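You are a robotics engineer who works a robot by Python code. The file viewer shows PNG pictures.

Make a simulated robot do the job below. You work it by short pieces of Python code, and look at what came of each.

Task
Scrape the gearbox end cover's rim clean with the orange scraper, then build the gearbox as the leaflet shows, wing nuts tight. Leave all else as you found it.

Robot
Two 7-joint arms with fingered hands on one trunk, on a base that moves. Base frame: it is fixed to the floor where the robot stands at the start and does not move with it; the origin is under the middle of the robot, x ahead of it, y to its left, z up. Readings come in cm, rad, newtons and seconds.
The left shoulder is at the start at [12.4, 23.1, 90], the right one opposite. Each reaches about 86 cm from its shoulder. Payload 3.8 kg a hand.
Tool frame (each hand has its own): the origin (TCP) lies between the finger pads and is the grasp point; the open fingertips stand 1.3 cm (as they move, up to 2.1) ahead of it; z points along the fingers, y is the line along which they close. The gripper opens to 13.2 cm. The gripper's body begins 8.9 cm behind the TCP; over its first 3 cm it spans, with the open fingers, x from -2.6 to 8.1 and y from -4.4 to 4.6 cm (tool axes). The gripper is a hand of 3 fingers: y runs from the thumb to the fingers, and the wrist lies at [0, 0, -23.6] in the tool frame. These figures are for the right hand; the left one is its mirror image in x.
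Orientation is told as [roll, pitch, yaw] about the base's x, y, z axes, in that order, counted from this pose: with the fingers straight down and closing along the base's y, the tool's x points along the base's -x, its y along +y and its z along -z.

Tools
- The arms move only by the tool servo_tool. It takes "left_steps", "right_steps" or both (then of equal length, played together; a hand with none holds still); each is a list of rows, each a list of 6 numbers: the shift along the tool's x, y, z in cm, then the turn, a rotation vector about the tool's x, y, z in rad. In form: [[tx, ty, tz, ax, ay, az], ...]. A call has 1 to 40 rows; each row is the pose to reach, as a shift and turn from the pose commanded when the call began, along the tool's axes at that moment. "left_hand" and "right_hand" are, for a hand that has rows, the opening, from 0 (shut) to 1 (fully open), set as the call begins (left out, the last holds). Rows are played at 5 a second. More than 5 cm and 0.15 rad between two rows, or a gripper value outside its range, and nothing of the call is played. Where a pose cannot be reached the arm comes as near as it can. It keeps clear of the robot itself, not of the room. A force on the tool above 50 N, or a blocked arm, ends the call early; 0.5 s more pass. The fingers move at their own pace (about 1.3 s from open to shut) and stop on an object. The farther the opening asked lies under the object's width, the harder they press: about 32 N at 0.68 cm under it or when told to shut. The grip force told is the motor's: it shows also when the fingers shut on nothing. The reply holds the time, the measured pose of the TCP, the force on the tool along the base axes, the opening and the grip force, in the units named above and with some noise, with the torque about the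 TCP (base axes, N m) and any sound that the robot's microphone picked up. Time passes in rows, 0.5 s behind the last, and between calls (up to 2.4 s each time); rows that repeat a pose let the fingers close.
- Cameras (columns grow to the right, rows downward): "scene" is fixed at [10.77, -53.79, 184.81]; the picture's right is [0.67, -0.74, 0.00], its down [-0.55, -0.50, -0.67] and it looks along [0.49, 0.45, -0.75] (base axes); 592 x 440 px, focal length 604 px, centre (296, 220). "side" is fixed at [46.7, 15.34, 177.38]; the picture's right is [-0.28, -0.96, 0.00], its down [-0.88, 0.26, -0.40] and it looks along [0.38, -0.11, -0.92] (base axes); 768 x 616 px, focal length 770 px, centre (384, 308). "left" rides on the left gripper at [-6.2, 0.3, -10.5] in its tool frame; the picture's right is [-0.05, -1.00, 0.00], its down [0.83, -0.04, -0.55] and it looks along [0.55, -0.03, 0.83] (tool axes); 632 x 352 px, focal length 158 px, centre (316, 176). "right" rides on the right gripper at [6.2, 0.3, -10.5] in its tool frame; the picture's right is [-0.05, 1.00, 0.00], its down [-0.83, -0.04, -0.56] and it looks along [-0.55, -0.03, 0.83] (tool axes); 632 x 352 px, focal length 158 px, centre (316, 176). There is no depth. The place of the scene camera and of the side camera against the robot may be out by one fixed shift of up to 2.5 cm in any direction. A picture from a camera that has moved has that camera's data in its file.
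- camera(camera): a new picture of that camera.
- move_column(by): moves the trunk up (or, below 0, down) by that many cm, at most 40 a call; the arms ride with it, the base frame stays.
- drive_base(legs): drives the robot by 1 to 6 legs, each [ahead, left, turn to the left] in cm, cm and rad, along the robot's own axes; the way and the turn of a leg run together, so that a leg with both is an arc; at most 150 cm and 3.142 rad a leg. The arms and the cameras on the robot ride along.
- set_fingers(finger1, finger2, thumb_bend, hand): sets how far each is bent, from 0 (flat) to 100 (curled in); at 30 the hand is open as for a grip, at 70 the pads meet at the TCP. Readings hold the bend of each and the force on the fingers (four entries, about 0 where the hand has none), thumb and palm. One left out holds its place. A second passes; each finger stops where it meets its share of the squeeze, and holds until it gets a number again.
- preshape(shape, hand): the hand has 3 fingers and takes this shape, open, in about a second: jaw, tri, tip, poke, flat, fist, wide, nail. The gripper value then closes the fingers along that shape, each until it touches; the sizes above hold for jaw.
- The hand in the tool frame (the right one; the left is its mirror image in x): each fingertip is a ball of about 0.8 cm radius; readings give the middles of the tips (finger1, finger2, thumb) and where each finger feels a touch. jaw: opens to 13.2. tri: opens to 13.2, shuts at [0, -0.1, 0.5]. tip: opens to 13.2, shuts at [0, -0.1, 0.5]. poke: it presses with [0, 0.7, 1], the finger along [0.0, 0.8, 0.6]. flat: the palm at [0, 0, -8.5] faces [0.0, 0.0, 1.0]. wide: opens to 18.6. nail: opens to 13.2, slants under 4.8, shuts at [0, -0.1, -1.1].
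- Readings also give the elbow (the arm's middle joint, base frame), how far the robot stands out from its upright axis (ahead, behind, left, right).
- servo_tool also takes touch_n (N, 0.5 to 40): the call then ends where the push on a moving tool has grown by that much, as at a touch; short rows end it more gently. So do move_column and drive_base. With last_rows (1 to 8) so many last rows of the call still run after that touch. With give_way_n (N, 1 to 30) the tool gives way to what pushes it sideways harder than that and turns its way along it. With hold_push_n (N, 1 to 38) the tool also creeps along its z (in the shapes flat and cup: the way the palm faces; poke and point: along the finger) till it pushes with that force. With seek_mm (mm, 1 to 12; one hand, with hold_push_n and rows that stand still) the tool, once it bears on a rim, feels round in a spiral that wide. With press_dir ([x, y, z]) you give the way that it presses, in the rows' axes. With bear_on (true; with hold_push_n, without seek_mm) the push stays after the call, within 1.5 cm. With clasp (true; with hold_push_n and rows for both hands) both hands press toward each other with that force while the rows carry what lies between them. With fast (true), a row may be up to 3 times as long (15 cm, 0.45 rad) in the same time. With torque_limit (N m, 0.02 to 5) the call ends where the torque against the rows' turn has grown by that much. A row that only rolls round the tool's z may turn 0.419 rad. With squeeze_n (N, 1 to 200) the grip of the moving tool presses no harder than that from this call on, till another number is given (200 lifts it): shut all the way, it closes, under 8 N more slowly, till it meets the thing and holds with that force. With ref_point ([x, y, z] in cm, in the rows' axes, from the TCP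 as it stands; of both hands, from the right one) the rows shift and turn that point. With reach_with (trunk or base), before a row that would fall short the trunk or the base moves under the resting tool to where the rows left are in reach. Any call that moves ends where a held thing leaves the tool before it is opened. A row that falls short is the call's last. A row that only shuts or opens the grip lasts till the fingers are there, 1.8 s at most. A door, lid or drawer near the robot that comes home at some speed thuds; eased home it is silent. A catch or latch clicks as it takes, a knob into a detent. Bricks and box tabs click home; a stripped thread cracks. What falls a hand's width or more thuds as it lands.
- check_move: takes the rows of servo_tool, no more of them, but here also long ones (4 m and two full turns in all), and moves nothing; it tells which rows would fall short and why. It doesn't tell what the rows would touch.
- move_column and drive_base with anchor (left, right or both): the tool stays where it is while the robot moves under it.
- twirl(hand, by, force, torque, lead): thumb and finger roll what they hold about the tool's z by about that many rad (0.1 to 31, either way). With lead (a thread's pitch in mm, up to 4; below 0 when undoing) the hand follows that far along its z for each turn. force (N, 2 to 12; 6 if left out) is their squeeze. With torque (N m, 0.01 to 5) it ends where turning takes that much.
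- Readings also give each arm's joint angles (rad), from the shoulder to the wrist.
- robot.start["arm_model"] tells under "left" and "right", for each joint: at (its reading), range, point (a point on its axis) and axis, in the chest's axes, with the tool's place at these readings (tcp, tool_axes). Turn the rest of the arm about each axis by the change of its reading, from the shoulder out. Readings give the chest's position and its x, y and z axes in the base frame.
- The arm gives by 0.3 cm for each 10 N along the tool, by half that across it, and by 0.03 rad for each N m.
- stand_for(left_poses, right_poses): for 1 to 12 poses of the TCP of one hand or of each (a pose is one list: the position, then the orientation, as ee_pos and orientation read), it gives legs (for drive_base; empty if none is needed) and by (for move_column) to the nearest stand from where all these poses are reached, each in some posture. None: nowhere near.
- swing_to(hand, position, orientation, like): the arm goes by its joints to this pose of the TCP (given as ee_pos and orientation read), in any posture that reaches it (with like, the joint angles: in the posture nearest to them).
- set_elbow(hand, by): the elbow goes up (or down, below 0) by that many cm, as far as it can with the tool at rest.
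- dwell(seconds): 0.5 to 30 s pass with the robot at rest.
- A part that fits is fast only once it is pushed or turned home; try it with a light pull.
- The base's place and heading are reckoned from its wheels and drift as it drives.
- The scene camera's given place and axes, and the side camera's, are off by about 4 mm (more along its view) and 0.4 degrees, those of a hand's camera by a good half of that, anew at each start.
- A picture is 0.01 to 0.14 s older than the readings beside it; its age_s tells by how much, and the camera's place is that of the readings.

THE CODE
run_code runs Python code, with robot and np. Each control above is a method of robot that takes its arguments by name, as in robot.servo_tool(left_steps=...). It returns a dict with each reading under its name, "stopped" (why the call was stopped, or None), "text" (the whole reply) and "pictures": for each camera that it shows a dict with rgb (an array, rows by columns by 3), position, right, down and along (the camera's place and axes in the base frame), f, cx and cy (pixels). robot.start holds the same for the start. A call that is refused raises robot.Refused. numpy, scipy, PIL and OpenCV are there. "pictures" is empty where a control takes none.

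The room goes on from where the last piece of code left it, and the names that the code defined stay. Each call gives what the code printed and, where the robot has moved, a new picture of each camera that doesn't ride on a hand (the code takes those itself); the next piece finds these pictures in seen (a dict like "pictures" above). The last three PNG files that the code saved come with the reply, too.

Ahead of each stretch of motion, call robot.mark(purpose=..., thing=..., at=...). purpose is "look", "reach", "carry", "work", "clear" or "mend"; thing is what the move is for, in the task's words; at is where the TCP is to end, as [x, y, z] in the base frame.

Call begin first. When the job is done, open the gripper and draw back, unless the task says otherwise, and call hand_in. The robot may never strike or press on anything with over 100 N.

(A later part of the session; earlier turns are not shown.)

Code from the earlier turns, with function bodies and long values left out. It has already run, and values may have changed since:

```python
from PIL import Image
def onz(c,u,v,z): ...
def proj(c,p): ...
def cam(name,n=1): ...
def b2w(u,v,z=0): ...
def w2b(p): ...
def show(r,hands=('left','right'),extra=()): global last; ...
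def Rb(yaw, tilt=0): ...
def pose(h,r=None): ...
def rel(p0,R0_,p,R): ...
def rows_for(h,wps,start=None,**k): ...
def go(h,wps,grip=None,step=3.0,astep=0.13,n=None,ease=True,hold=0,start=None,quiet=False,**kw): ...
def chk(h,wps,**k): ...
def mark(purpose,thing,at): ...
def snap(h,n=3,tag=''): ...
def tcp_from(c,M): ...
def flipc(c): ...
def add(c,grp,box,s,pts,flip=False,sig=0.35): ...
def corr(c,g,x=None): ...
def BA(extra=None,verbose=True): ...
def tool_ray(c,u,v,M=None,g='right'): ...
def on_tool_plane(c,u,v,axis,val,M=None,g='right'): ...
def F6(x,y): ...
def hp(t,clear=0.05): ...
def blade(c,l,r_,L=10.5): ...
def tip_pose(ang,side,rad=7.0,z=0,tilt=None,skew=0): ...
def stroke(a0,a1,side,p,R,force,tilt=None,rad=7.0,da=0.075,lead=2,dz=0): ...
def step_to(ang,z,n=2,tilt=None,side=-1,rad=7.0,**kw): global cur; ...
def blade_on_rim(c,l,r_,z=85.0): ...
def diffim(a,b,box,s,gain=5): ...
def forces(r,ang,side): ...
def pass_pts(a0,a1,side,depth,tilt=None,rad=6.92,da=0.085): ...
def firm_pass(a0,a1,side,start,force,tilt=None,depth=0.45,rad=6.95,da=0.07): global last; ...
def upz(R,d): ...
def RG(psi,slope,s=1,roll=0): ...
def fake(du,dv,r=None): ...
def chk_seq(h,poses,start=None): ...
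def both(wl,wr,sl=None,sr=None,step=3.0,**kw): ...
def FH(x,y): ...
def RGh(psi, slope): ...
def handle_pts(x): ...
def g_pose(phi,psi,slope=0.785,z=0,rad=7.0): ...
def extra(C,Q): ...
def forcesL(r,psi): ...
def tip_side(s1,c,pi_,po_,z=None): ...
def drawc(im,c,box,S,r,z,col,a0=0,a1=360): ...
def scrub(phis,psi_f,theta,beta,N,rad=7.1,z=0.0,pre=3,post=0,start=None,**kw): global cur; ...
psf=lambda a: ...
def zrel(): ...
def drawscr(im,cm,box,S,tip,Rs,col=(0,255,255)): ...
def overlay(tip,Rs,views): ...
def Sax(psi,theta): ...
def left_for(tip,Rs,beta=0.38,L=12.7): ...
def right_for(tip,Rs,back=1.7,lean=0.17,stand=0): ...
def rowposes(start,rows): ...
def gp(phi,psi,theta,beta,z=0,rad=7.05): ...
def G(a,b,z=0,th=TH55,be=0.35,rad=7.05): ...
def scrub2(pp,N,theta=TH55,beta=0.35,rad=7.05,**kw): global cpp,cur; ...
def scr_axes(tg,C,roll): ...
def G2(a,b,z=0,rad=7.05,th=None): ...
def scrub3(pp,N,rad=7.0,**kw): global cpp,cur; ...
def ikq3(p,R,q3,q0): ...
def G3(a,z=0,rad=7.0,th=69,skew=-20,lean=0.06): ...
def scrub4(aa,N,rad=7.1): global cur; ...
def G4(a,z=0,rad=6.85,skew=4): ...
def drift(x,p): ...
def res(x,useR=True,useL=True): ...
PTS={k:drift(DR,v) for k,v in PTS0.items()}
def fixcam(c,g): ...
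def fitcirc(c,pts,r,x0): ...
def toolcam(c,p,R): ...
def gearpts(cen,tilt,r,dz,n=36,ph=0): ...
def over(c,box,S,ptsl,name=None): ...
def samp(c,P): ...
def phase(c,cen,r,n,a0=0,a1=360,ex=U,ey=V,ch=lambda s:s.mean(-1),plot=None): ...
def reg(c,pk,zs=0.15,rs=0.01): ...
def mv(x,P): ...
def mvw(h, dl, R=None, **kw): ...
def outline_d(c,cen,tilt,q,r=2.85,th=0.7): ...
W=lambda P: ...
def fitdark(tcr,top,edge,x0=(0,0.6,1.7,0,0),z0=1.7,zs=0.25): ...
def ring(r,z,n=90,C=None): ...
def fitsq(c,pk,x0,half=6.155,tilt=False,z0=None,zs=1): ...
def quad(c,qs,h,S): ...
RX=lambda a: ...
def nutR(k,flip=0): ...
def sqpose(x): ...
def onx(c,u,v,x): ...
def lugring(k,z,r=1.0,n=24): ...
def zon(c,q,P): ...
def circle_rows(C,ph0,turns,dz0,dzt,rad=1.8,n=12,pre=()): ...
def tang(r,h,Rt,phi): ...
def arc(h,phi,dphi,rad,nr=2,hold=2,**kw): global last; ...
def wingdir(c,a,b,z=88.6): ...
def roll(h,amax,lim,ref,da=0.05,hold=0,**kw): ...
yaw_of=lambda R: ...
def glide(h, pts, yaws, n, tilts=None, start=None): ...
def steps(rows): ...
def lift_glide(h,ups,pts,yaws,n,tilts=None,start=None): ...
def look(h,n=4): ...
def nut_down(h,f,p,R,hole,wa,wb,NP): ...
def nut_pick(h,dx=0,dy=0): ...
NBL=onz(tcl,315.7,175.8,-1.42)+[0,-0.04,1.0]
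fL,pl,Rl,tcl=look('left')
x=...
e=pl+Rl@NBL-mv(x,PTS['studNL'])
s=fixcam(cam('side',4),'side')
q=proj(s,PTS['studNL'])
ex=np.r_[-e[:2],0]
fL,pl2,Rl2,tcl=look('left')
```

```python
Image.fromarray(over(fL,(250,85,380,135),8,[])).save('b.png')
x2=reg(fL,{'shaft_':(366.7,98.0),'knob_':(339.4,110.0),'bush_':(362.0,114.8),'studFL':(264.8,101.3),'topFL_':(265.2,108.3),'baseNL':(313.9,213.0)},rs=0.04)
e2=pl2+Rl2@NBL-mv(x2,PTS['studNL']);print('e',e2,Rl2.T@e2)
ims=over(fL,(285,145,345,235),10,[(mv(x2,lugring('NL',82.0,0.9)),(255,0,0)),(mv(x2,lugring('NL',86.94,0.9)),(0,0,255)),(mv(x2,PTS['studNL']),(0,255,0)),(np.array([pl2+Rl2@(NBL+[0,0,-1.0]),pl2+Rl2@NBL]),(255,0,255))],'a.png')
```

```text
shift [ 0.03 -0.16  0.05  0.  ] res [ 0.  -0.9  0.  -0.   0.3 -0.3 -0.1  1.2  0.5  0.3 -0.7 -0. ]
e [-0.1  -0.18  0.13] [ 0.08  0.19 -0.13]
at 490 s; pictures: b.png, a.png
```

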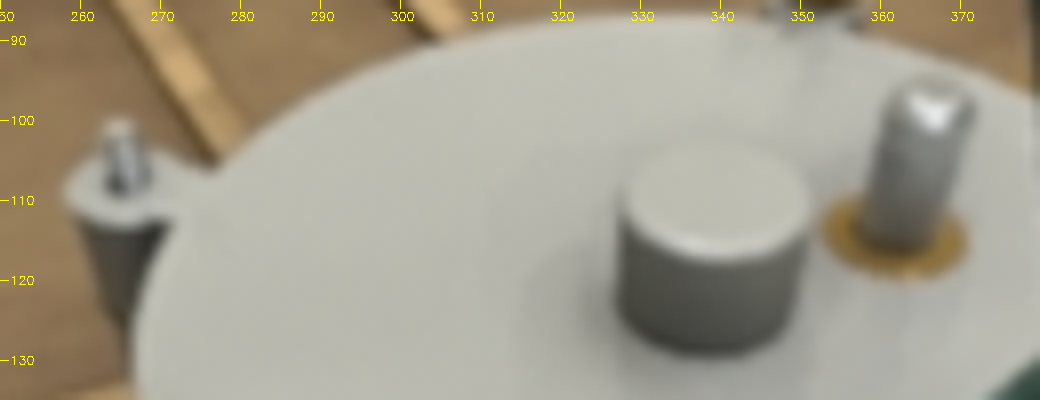

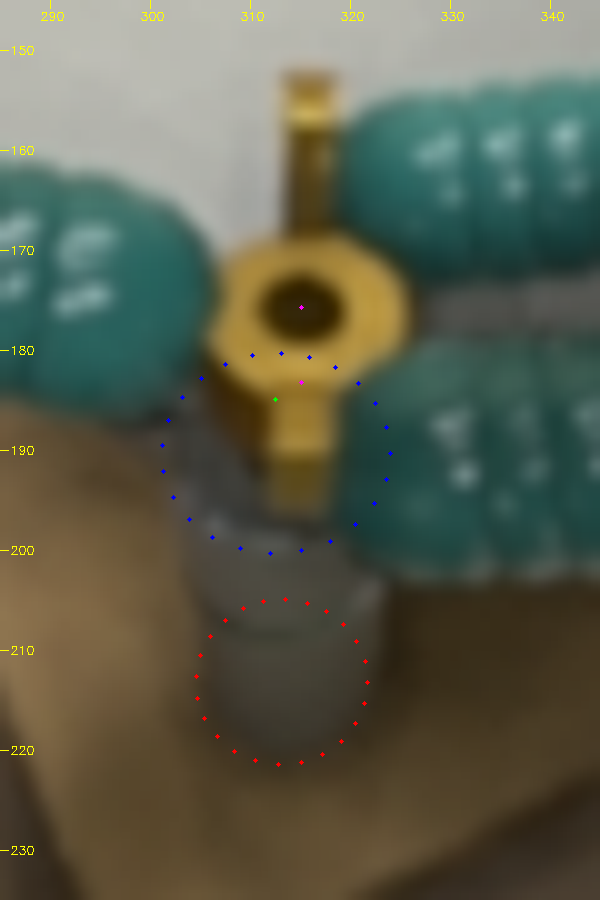

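```python
mark('carry','wing nut onto near-left stud',pl2+Rl2@np.array([-0.08,-0.17,0.4]))
r=robot.servo_tool(left_steps=[[-0.03,-0.06,0,0,0,0],[-0.06,-0.12,0,0,0,0],[-0.08,-0.17,0,0,0,0]]+[[-0.08,-0.17,0,0,0,0]]*5,hold_push_n=2)
show(r,('left',),extra=('left_fingertips','left_finger forces'))
fL,pl3,Rl3,tcl=look('left')
print(Rl2.T@(pl3-pl2))
ims=over(fL,(240,80,400,240),6,[(np.array([mv(x2,PTS[k]) for k in ['shaft_','knob_','bush_','studFL','topFL_','studNL','baseNL']]),(255,0,0)),(np.array([pl3+Rl3@(NBL+[0,0,-1.0]),pl3+Rl3@NBL]),(255,0,255))],'a.png')
```

```text
t 492.0 stopped: None
left pos [78.26 19.16 87.16] rpy [-0.001  0.005  2.244] F [0.0, -0.3, 2.1] T [0.0, -0.05, -0.01] open 0.53 grip 4.4 q [ 1.87  0.48 -1.34  1.93 -1.62  1.52  2.88]
  | left_finger forces: [2.7, 3.7, 0.0, 0.1, 4.9, 0.0]
  | left_fingertips: [[-1.2, 1.05, -1.06], [1.23, 0.91, -1.2], [0.03, -1.39, -1.21]]
  | left joints allow a turn about the tool's z of: [5.76, -0.175]
[ 0.   -0.11  0.4 ]
at 492 s; pictures: scene, side, a.png
```

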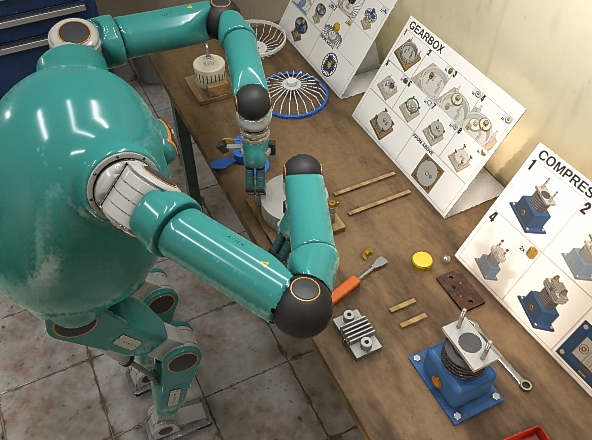

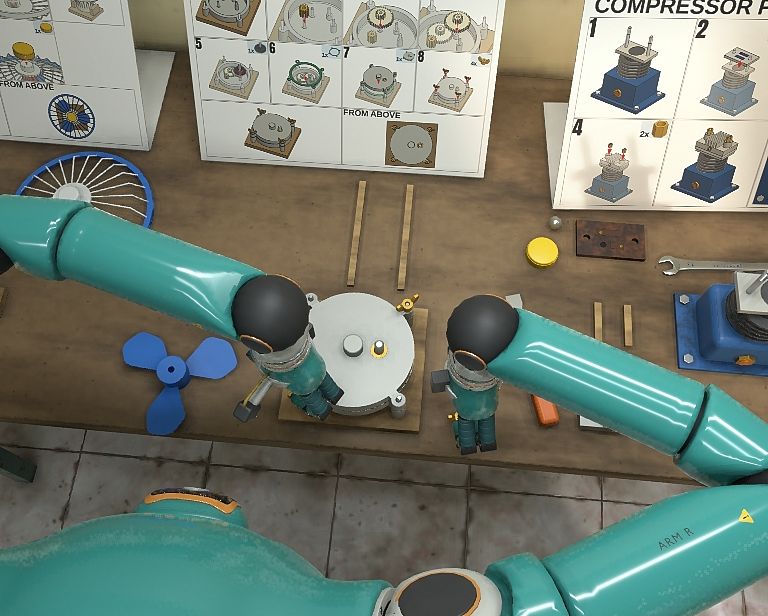

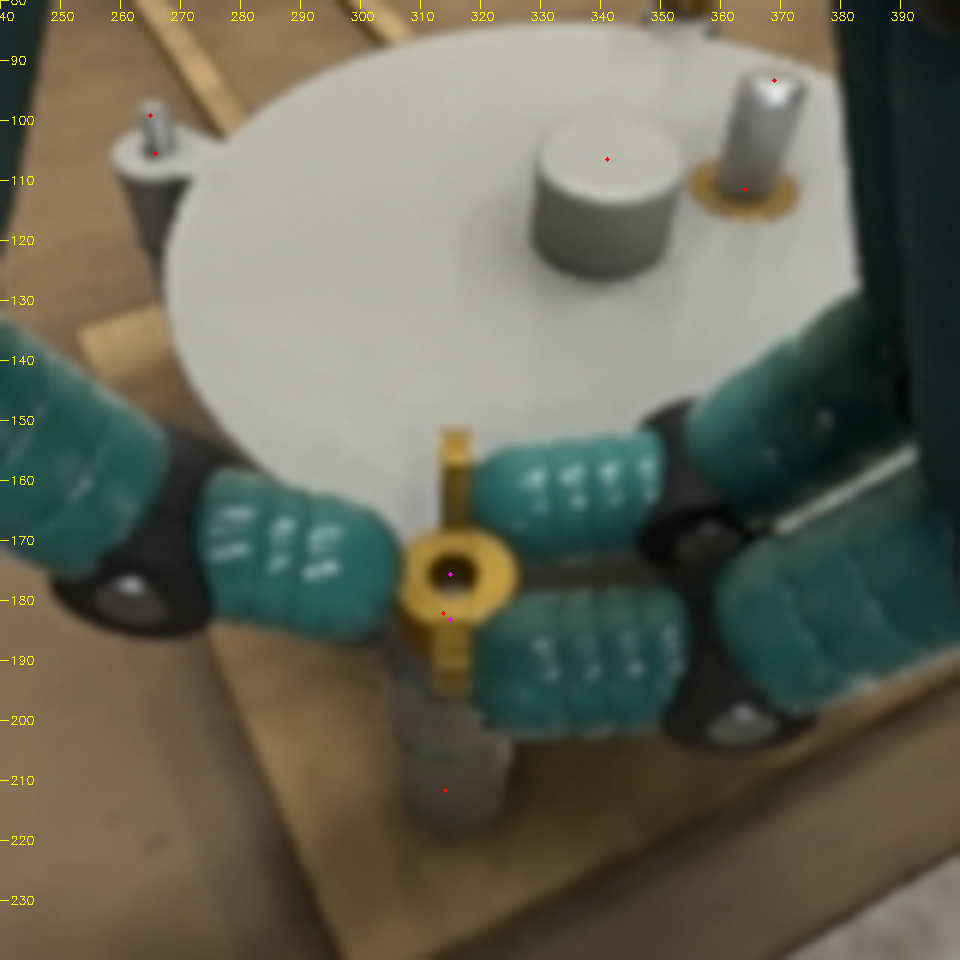

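```python
mark('work','wing nut on near-left stud',pl3-[0,0,0.1])
angs=[0.15,0.4]+list(np.arange(0.75,5.31,0.35))+[5.5]
r=robot.servo_tool(left_steps=[[0,0,0,0,0,float(a)] for a in angs],hold_push_n=2,torque_limit=0.15)
show(r,('left',),extra=('left_fingertips','left_finger forces'))
fL,pl4,Rl4,tcl=look('left')
print(pl4-pl3,yaw_of(Rl4))
ims=over(fL,(240,80,400,240),6,[(np.array([mv(x2,PTS[k]) for k in ['shaft_','knob_','bush_','studFL','topFL_','studNL','baseNL']]),(255,0,0)),(np.array([pl4+Rl4@(NBL+[0,0,-1.0]),pl4+Rl4@NBL]),(255,0,255))],'a.png')
```

```text
t 496.2 stopped: None
left pos [78.23 19.17 86.8 ] rpy [-0.001  0.001  3.025] F [-0.7, -0.6, 2.0] T [0.01, 0.02, 0.03] open 0.56 grip 3.6 q [ 1.9   0.48 -1.37  1.93 -1.6   1.49 -2.62]
  | left_finger forces: [3.3, 0.9, 0.0, 0.0, 3.4, 0.0]
  | left_fingertips: [[-1.2, 1.05, -1.06], [1.29, 0.73, -1.11], [0.03, -1.39, -1.21]]
  | left joints allow a turn about the tool's z of: [0.349, -5.585]
[ 0.07  0.11 -0.17] -165.49078241448322
at 496 s; pictures: scene, side, a.png
```

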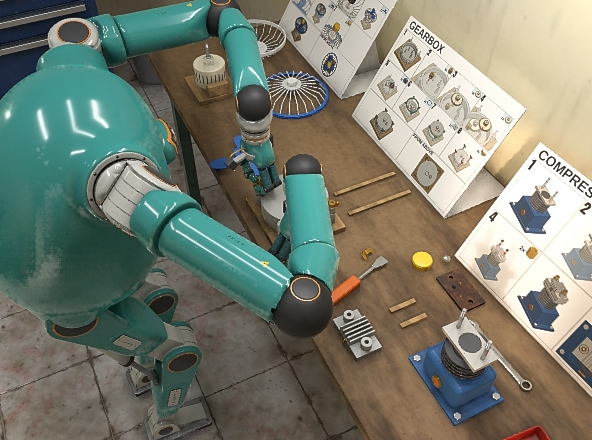

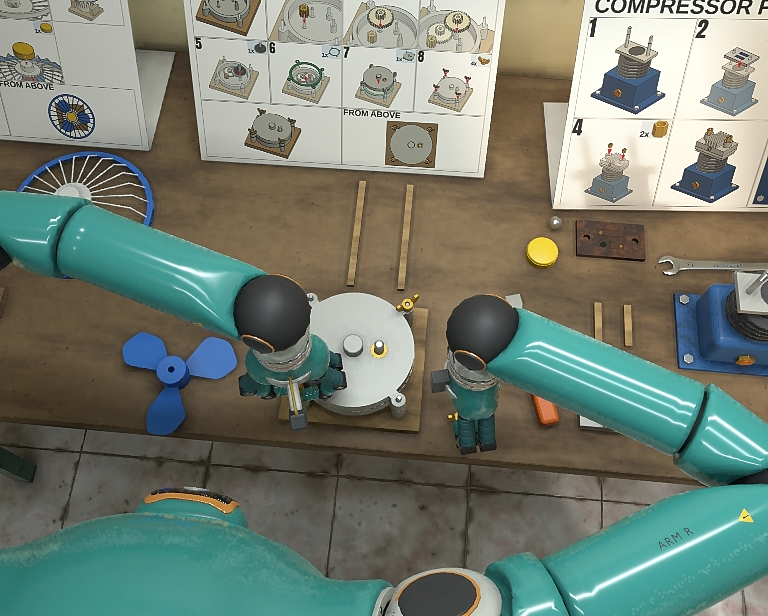

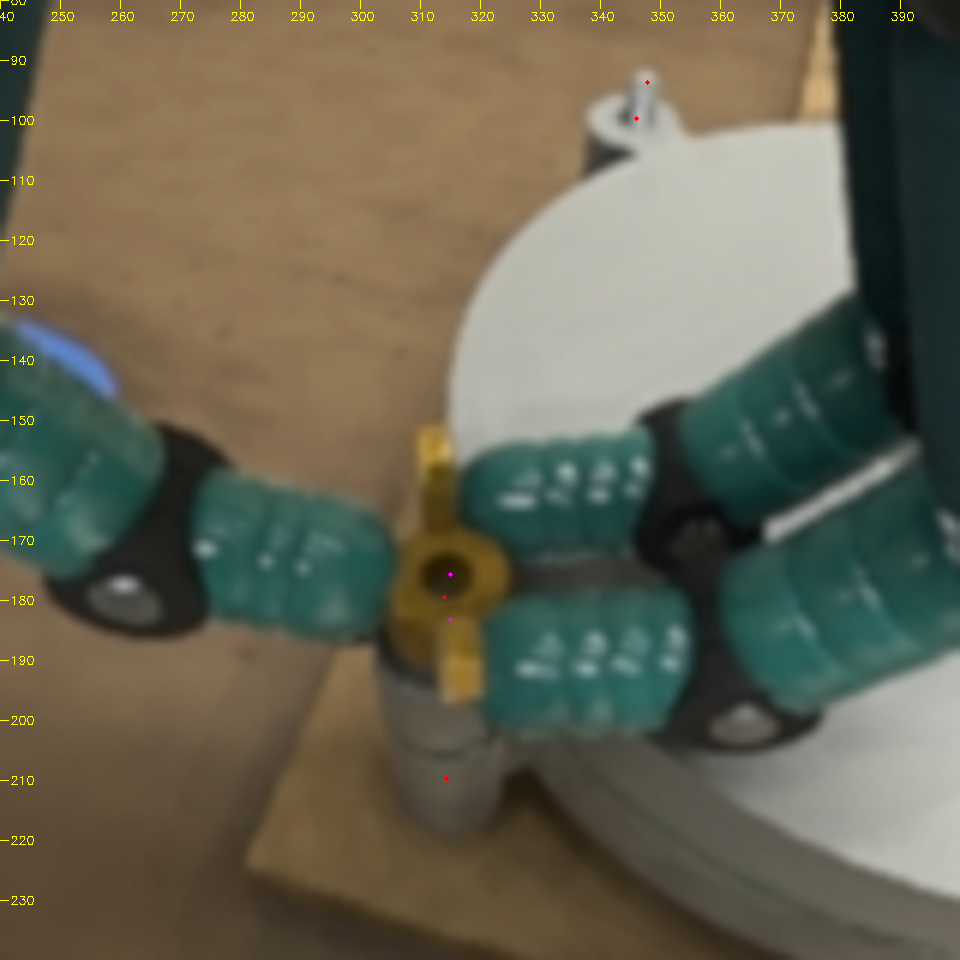

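```python
NLarm=pl4+Rl4@(NBL-np.array([-0.07,-0.08,0]));print('nut axis, arm frame',NLarm,pose('left')[0])
NLarm=np.r_[(NLarm[:2]+pose('left')[0][:2]+(Rl4@np.array([-0.07,0.01,0]))[:2])/2,0]
mark('clear','wing nut on near-left stud',pl4+[0,0,3.6])
r=mvw('left',[[0,0,0],[0,0,0],[0,0,0.6],[0,0,1.8],[0,0,3.0],[0,0,3.6]],left_hand=0.2,squeeze_n=32)
yw=-40;Rt=Rb(np.radians(yw));TH_T=np.array([0,-7.5,0.35])
tip=NLarm+1.8*b2w(np.cos(np.radians(110)),np.sin(np.radians(110)),0)+[0,0,90.0]
tgt=tip-Rt@TH_T
rows=glide('left',[tgt],[yw],9);print(steps(rows),tgt)
mark('reach','wing nut on near-left stud',tgt)
r=robot.servo_tool(left_steps=rows,left_hand=1.0,fast=True);show(r,('left',),extra=('left_fingertips',))
fL,pl,Rl,tcl=look('left')
Image.fromarray(over(fL,(140,100,340,260),5,[(np.array([NLarm+[0,0,88.3],pl+Rl@TH_T]),(255,0,0))])).save('a.png')
s=fixcam(cam('side',4),'side');q=proj(s,PTS['studNL'])
Image.fromarray(over(s,(int(q[0])-50,int(q[1])-50,int(q[0])+50,int(q[1])+50),8,[(PTS['studNL'],(0,255,0))])).save('b.png')
```

```text
nut axis, arm frame [78.23 19.11 87.3 ] [78.23 19.17 86.8 ]
t 498.8 stopped: None
left pos [78.2  19.18 90.51] rpy [-0.001  0.001  3.027] F [0.3, -0.1, -0.4] T [0.01, 0.01, -0.04] open 2.47 grip 0.2 q [ 1.95  0.5  -1.31  1.93 -1.53  1.53 -2.62]
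  | left_finger forces: [0.0, 0.0, 0.1, 0.0, 0.0, 0.0]
  | left_fingertips: [[-1.14, 2.13, -1.1], [1.22, 2.1, -1.11], [-0.03, -2.27, -1.2]]
  | left joints allow a turn about the tool's z of: [0.349, -5.585]
  bench [66.05 46.04 90.51]
(1.21, 0.312) [84.79 24.56 90.35]
t 501.0 stopped: None
left pos [84.79 24.58 90.44] rpy [-0.001 -0.003 -1.066] F [-0.3, -0.5, 0.4] T [-0.02, 0.01, 0.0] open 13.21 grip 0.1 q [ 1.93  0.75 -1.35  2.01 -1.5   1.49 -0.6 ]
  | left_fingertips: [[-1.21, 7.4, 0.43], [1.2, 7.37, 0.5], [-0.03, -7.61, 0.32]]
  | left joints allow a turn about the tool's z of: [2.269, -3.665]
at 501 s; pictures: scene, side, a.png, b.png
```

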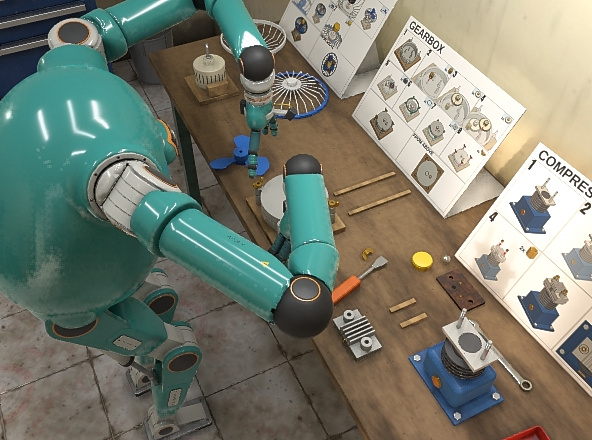

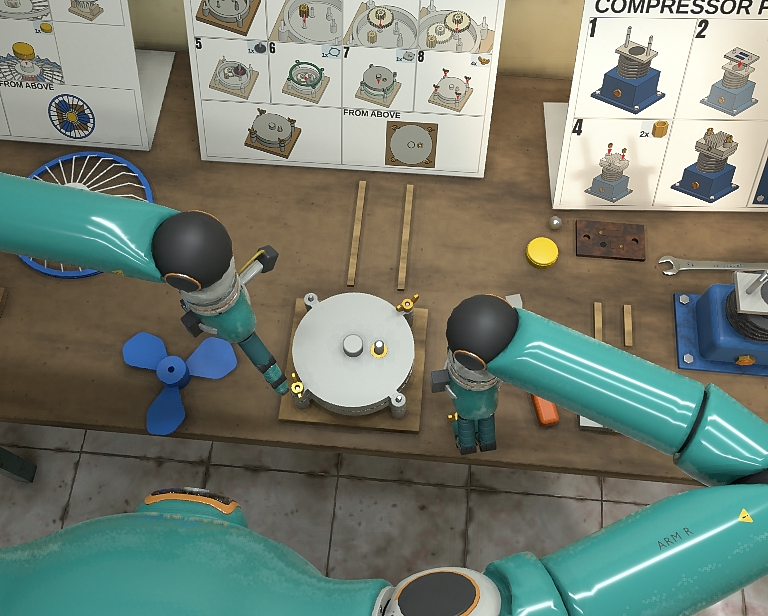

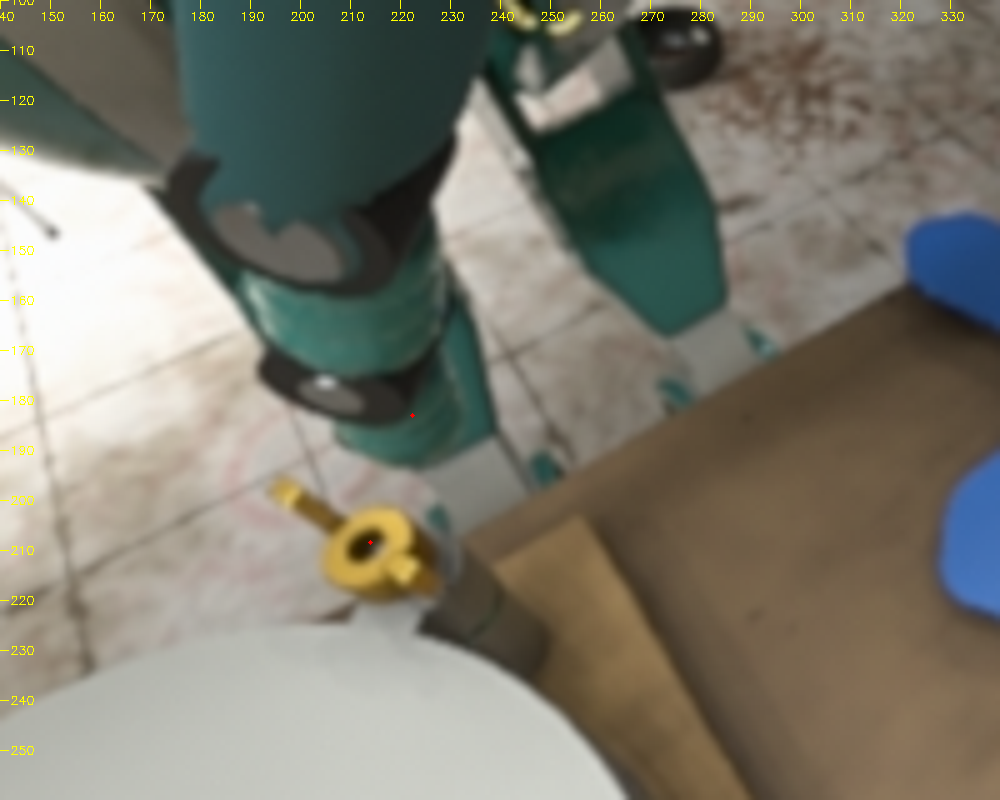

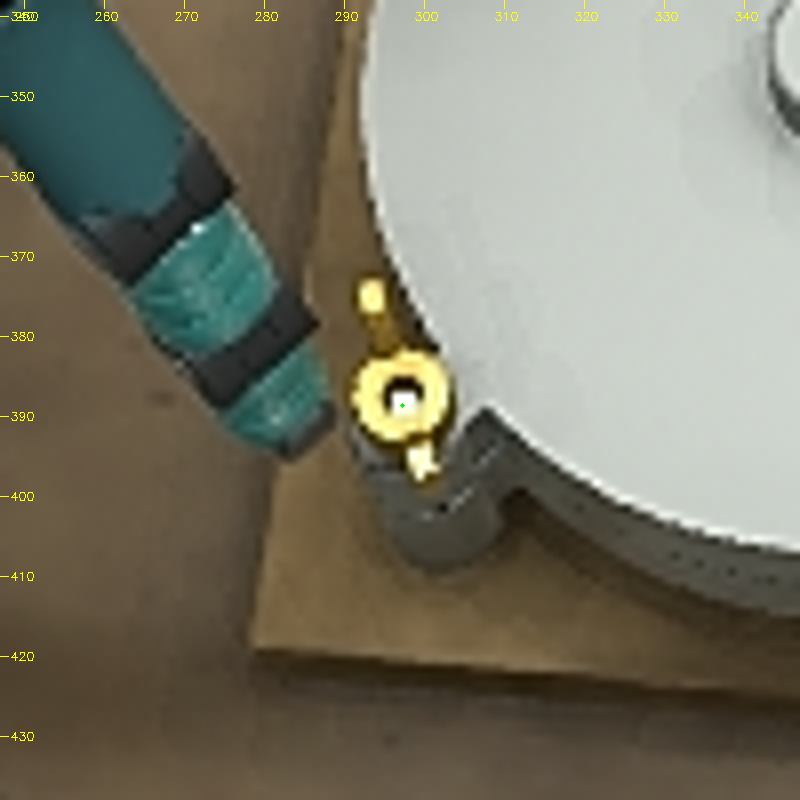

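```python
n0=onz(fL,213.2,209.3,88.3);print(n0,NLarm)
th=pl+Rl@(np.array([-0.03,-7.61,0.32])+[-0.07,-0.08,0])
C=(Rl.T@(n0-th));print('C',C,'thumb',th)
C=(C[:2]+(Rt.T@(NLarm-(tgt+Rt@np.array([-0.03,-7.61,0.32]))))[:2])/2;print(C,np.linalg.norm(C))
ph0=np.arctan2(-C[1],-C[0]);dz0=1.55
rows=circle_rows(C,ph0,3,dz0,0.1,rad=1.8,n=12,pre=[[0,0,0.7,0,0,0],[C[0]+1.8*np.cos(ph0),C[1]+1.8*np.sin(ph0),dz0,0,0,0]])
mark('work','wing nut on near-left stud',tgt-[0,0,1.85])
r=robot.servo_tool(left_steps=rows,touch_n=7);show(r,('left',),extra=('left_fingertips','left_finger forces'))
fL,pl,Rl,tcl=look('left')
Image.fromarray(over(fL,(140,100,340,260),5,[(np.array([NLarm+[0,0,88.0],pl+Rl@TH_T]),(255,0,0))])).save('a.png')
s=fixcam(cam('side',4),'side');q=proj(s,PTS['studNL'])
Image.fromarray(over(s,(int(q[0])-50,int(q[1])-50,int(q[0])+50,int(q[1])+50),8,[(PTS['studNL'],(0,255,0))])).save('b.png')
```

```text
[78.19 19.05 88.3 ] [78.19 19.14  0.  ]
C [-1.47 -0.84  1.71] thumb [78.2  20.74 90.01]
[-1.5  -0.81] 1.7070565964437157
t 515.4 stopped: None
left pos [84.84 24.57 88.6 ] rpy [-0.004 -0.002 -1.072] F [-1.5, 1.4, 0.4] T [0.0, 0.04, -0.11] open 13.2 grip 0.0 q [ 1.89  0.74 -1.37  2.   -1.54  1.47 -0.61]
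  | left_finger forces: [0.0, 0.0, 0.1, 0.1, 1.8, 0.0]
  | left_fingertips: [[-1.21, 7.4, 0.43], [1.2, 7.37, 0.5], [-0.06, -7.36, 0.48]]
  | left joints allow a turn about the tool's z of: [2.269, -3.665]
at 515 s; pictures: scene, side, a.png, b.png
```

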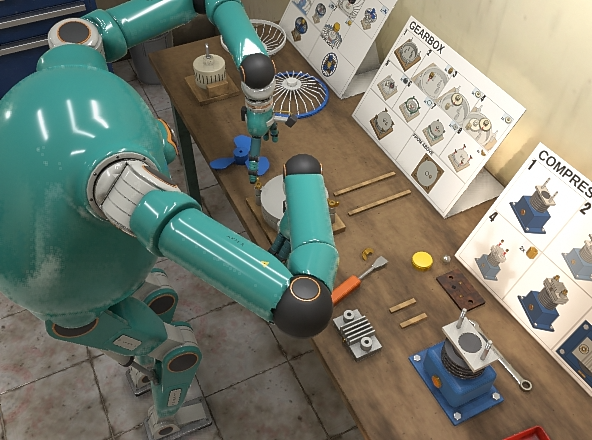

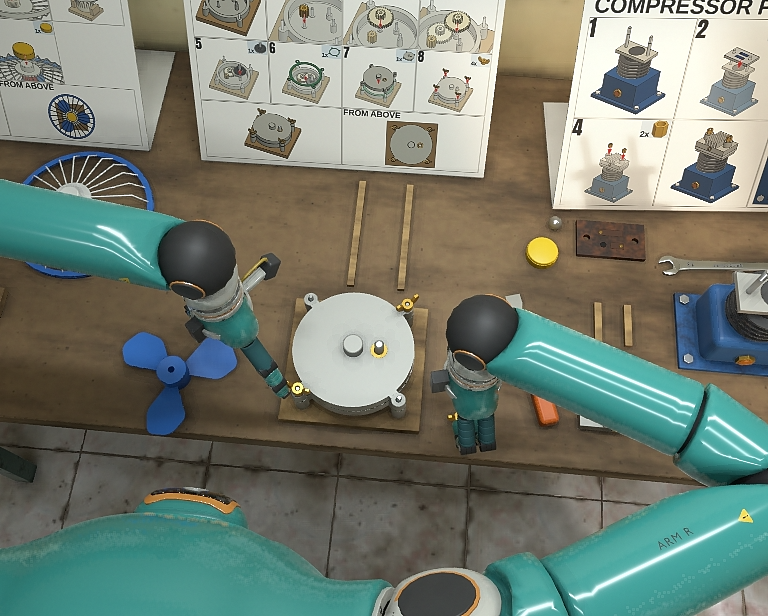

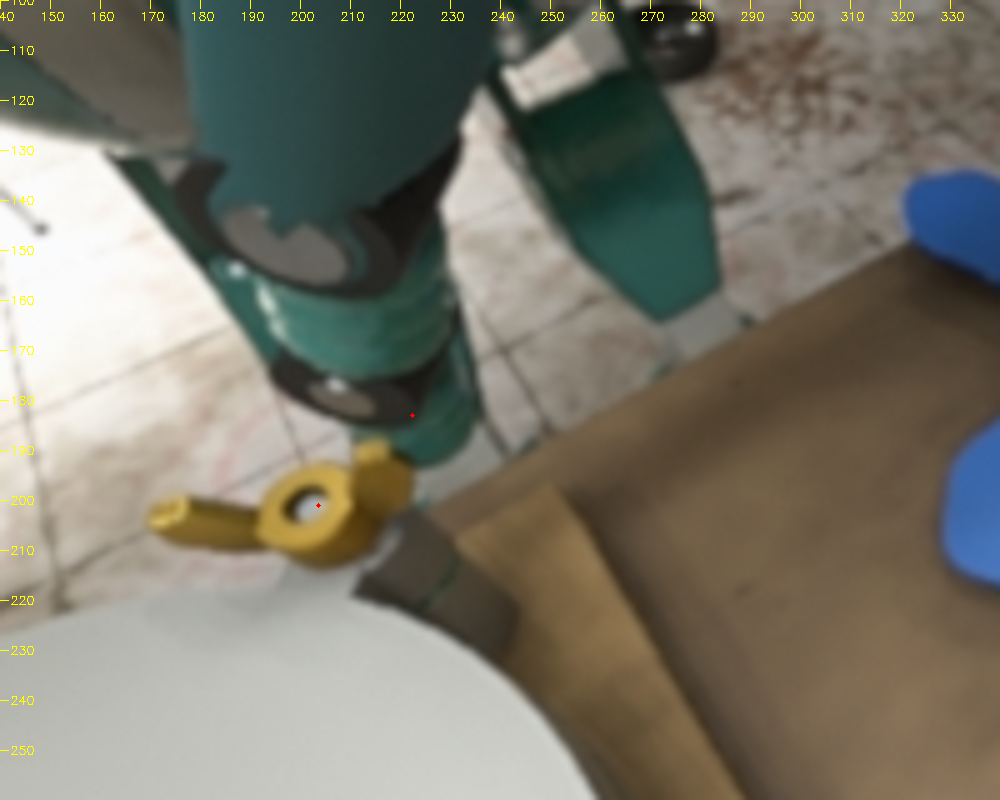

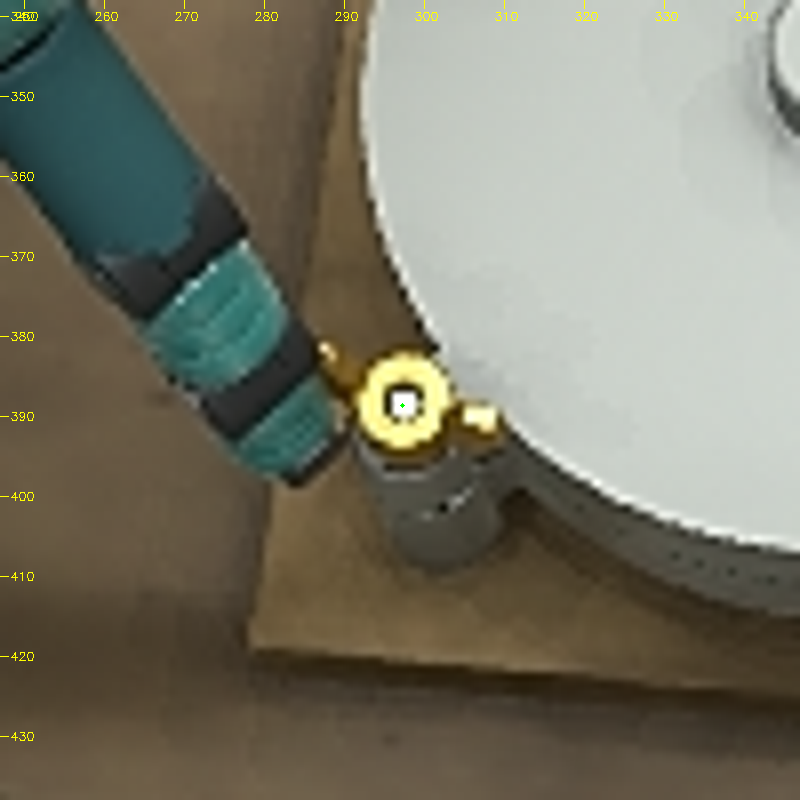

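```python
C1=-1.8*np.array([np.cos(ph0),np.sin(ph0)])
rows=circle_rows(C1,ph0,2,0,0.06,rad=1.8,n=12)
mark('work','wing nut on near-left stud',pose('left')[0])
p_before=pose('left')[0]
r=robot.servo_tool(left_steps=rows,touch_n=7);show(r,('left',),extra=('left_fingertips','left_finger forces'))
fL,pl,Rl,tcl=look('left')
Image.fromarray(over(fL,(140,100,340,260),5,[(np.array([NLarm+[0,0,88.0],pl+Rl@TH_T]),(255,0,0))])).save('a.png')
s=fixcam(cam('side',4),'side');q=proj(s,PTS['studNL'])
Image.fromarray(over(s,(int(q[0])-50,int(q[1])-50,int(q[0])+50,int(q[1])+50),8,[(PTS['studNL'],(0,255,0))])).save('b.png')
```

```text
t 519.2 stopped: stopped in row 9 (left hand): the force on the tool changed by as much as was asked; the commanded pose now lies on the row's line, as far along as the tool got
left pos [84.16 21.09 88.79] rpy [-0.015 -0.02  -1.009] F [1.9, -8.9, -3.4] T [-0.1, -0.28, 0.77] open 13.21 grip 0.1 q [ 1.91  0.65 -1.36  1.92 -1.55  1.47 -0.54]
  | left_finger forces: [0.0, 0.0, 0.1, 0.0, 0.1, 0.0]
  | left_fingertips: [[-1.21, 7.4, 0.43], [1.2, 7.37, 0.5], [-0.06, -7.86, 0.22]]
  | left joints allow a turn about the tool's z of: [2.443, -3.491]
  | stopped in row 9 (left hand): the force on the tool changed by as much as was asked; the commanded pose now lies on the row's line, as far along as the tool got
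at 521 s; pictures: scene, side, a.png, b.png
```

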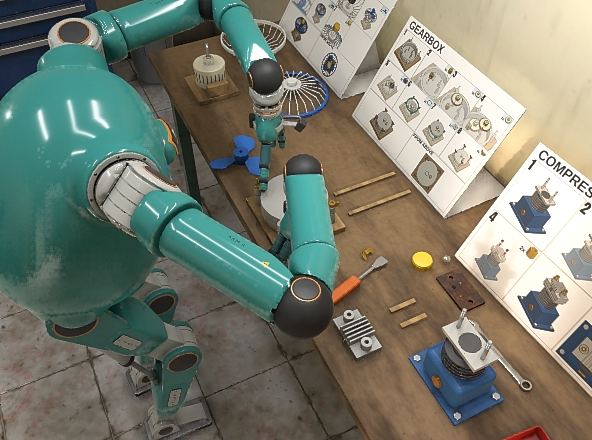

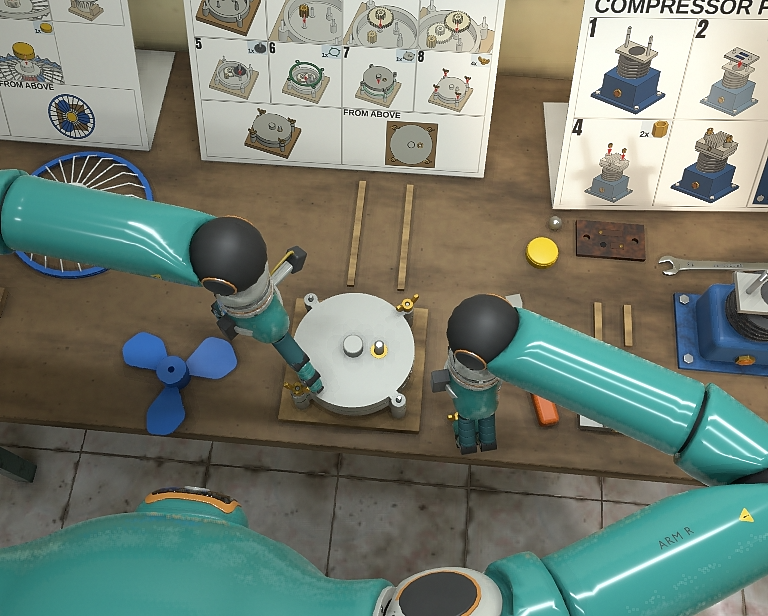

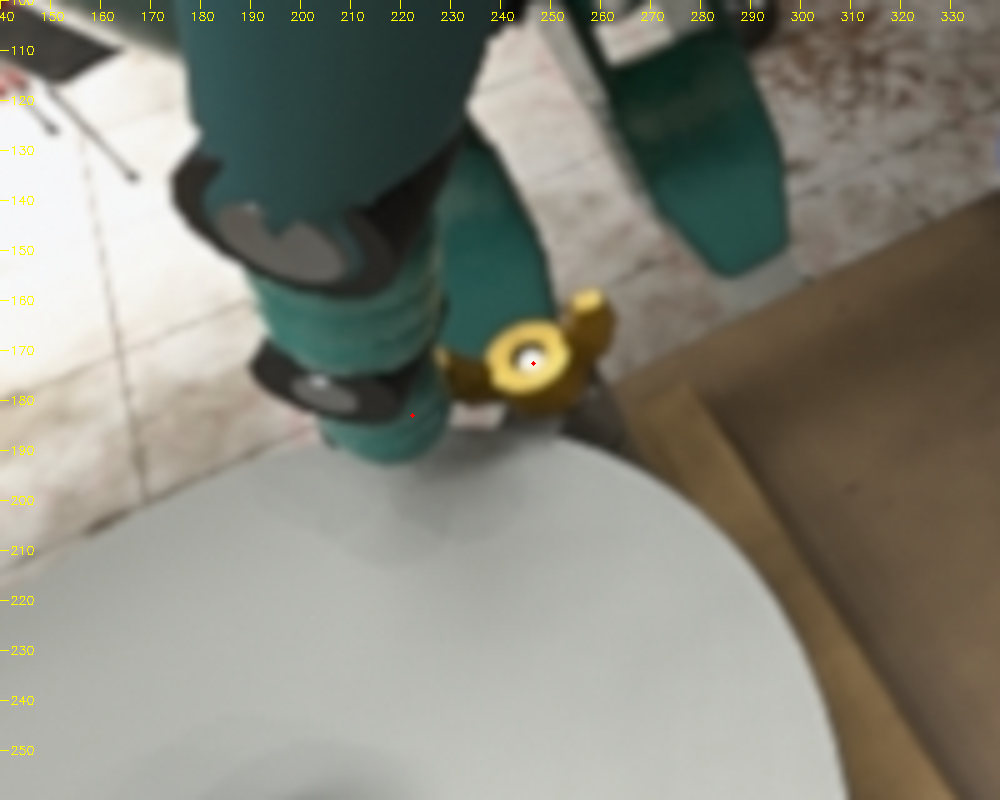

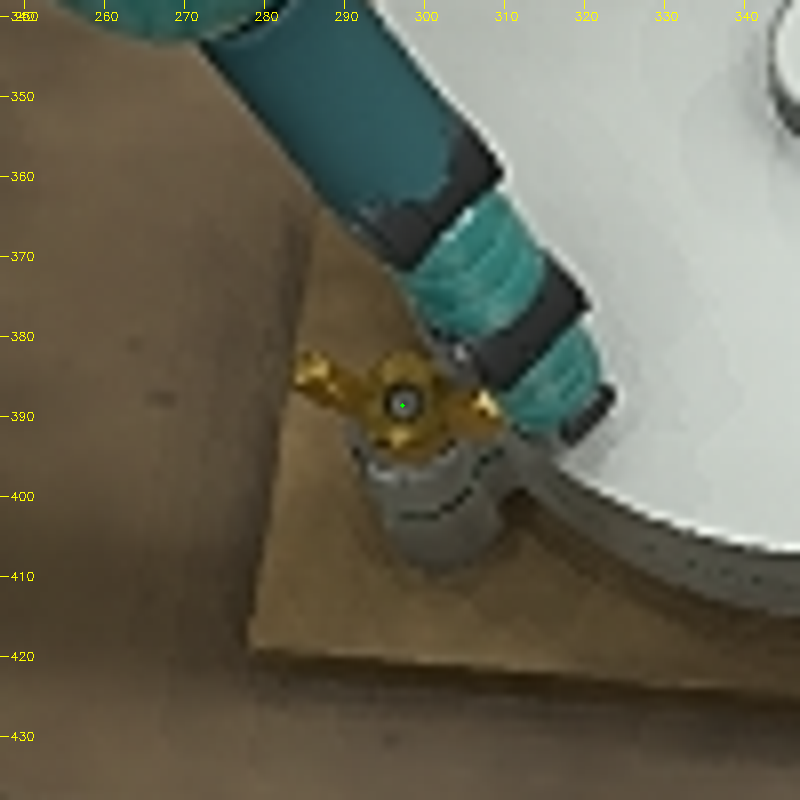

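```python
wd=wingdir(s,(286.2,384.2),(307.8,388.5));print('wing',wd)
p0,R0c=pose('left')
mark('clear','wing nut on near-left stud',p0+[0.1,-0.6,1.8])
r=mvw('left',[[0.1,-0.5,0.1],[0.15,-0.8,0.8],[0.1,-0.7,1.6]],R=Rt)
s=fixcam(cam('side',4),'side');q=proj(s,PTS['studNL'])
Image.fromarray(over(s,(int(q[0])-30,int(q[1])-30,int(q[0])+30,int(q[1])+30),12,[(PTS['studNL'],(0,255,0))])).save('b.png')
yw=(wd-70+35)%180-35;Rt=Rb(np.radians(yw));NC=np.array([0.6,-0.08,0])
tgt=NLarm-Rt@NC+[0,0,89.2]
rows=glide('left',[tgt+[0.6,0.3,1.1],tgt],[yw-8,yw],9);print(steps(rows),yw)
mark('reach','wing nut on near-left stud',tgt)
r=robot.servo_tool(left_steps=rows+[rows[-1]],left_hand=0.12,fast=True);show(r,('left',),extra=('left_fingertips',))
fL,pl,Rl,tcl=look('left')
Image.fromarray(over(fL,(270,140,370,230),9,[(np.array([NLarm+[0,0,87.95]]),(255,0,0)),(np.array([pl+Rl@np.array([0.53,-0.16,pl[2]-87.95])]),(0,255,0))])).save('a.png')
```

```text
wing 82.82197825413884
t 521.7 stopped: None
left pos [84.38 20.65 90.51] rpy [-0.017 -0.018 -1.027] F [0.3, 0.1, 0.1] T [-0.02, -0.01, 0.03] open 13.21 grip 0.1 q [ 1.93  0.65 -1.34  1.89 -1.51  1.49 -0.58]
  | left_finger forces: [0.0, 0.0, 0.0, 0.1, 0.0, 0.0]
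  | left_fingertips: [[-1.21, 7.4, 0.43], [1.2, 7.37, 0.5], [0.02, -7.58, 0.39]]
  | left joints allow a turn about the tool's z of: [2.269, -3.491]
  bench [71.29 49.64 90.51]
(0.88, 0.125) 12.821978254138841
t 524.2 stopped: None
left pos [78.65 19.2  89.15] rpy [-0.001  0.003 -0.146] F [0.7, 0.7, 0.3] T [0.0, 0.0, 0.05] open 1.87 grip 8.2 q [ 1.96  0.51 -1.37  1.92 -1.53  1.48  0.47]
  | left_fingertips: [[-1.17, 1.62, -0.97], [1.19, 1.63, -1.0], [-0.01, -1.89, -1.14]]
  | left joints allow a turn about the tool's z of: [3.491, -2.443]
at 524 s; pictures: scene, side, b.png, a.png
```

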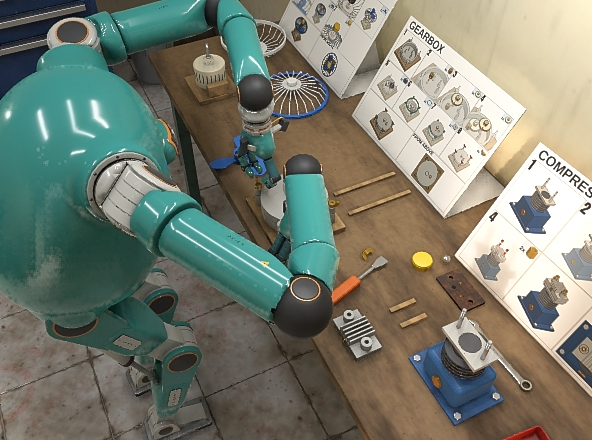

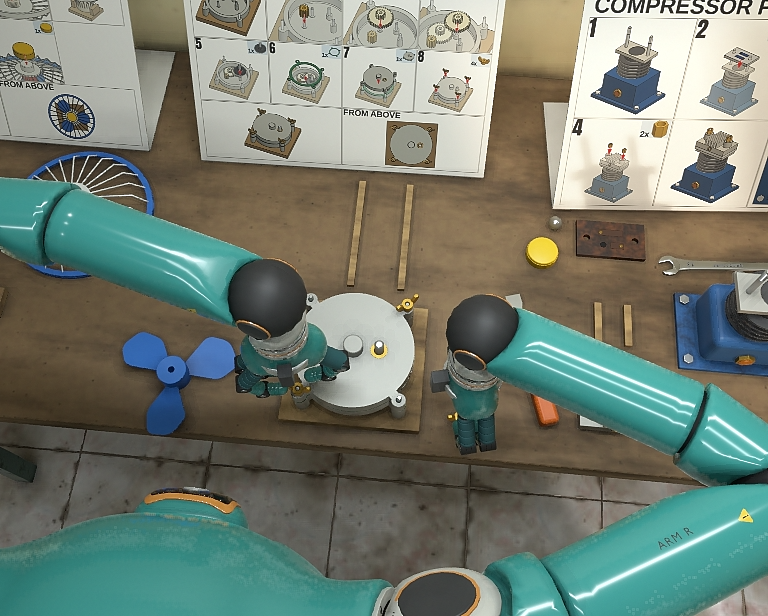

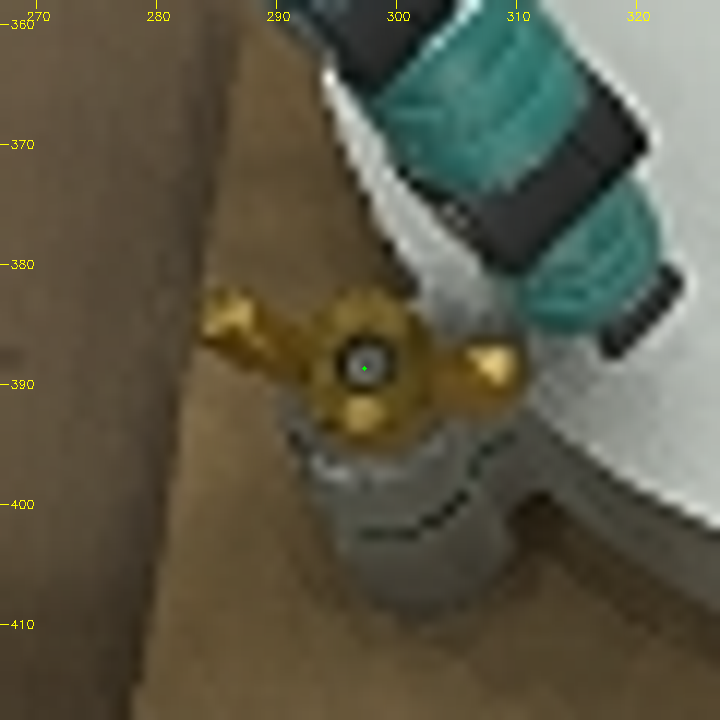

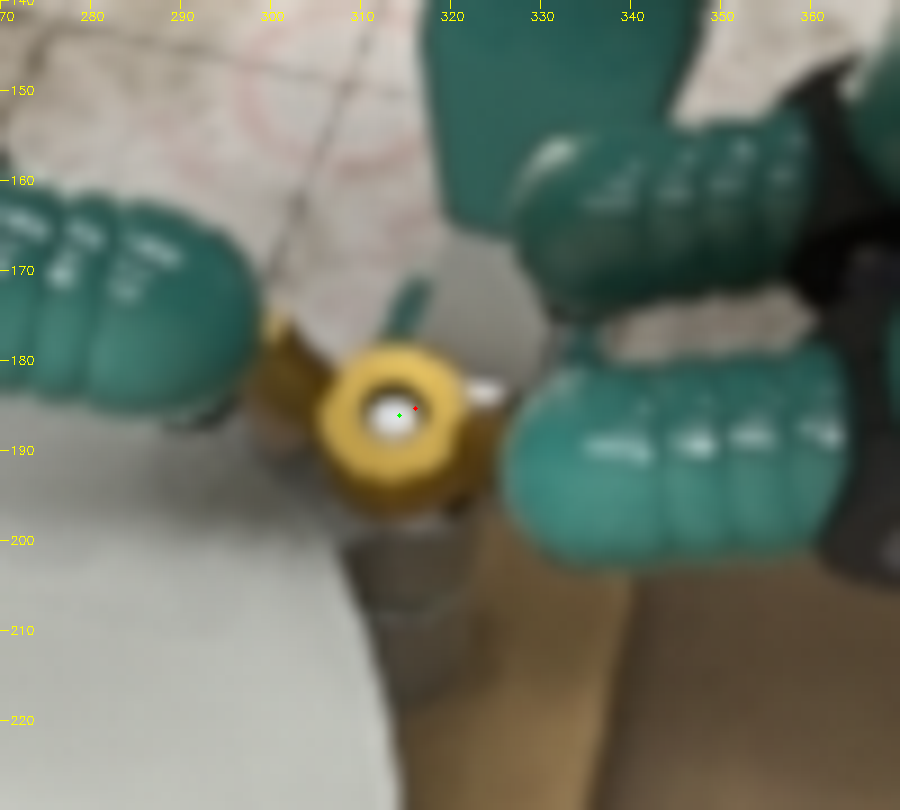

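```python
mark('reach','wing nut on near-left stud',tgt-[0,0,2.1])
r=robot.servo_tool(left_steps=[[0.02,-0.04,z,0,0,0] for z in (0.45,0.9,1.35,1.75,2.05)],touch_n=3);show(r,('left',),extra=('left_fingertips','left_finger forces'))
fL,pl,Rl,tcl=look('left')
Image.fromarray(over(fL,(270,140,370,230),9,[(np.array([NLarm+[0,0,87.95]]),(255,0,0)),(np.array([pl+Rl@np.array([0.53,-0.16,pl[2]-87.95])]),(0,255,0))])).save('a.png')
```

```text
t 525.5 stopped: None
left pos [78.74 19.28 86.98] rpy [ 0.001  0.003 -0.146] F [1.3, 0.6, -0.7] T [0.03, 0.01, 0.02] open 1.56 grip 0.0 q [ 1.93  0.5  -1.4   1.92 -1.57  1.46  0.47]
  | left_finger forces: [0.1, 0.0, 0.0, 0.0, 0.1, 0.0]
  | left_fingertips: [[-1.23, 1.61, -1.08], [1.23, 1.65, -1.12], [0.05, -1.77, -1.22]]
  | left joints allow a turn about the tool's z of: [3.491, -2.443]
at 527 s; pictures: scene, side, a.png
```

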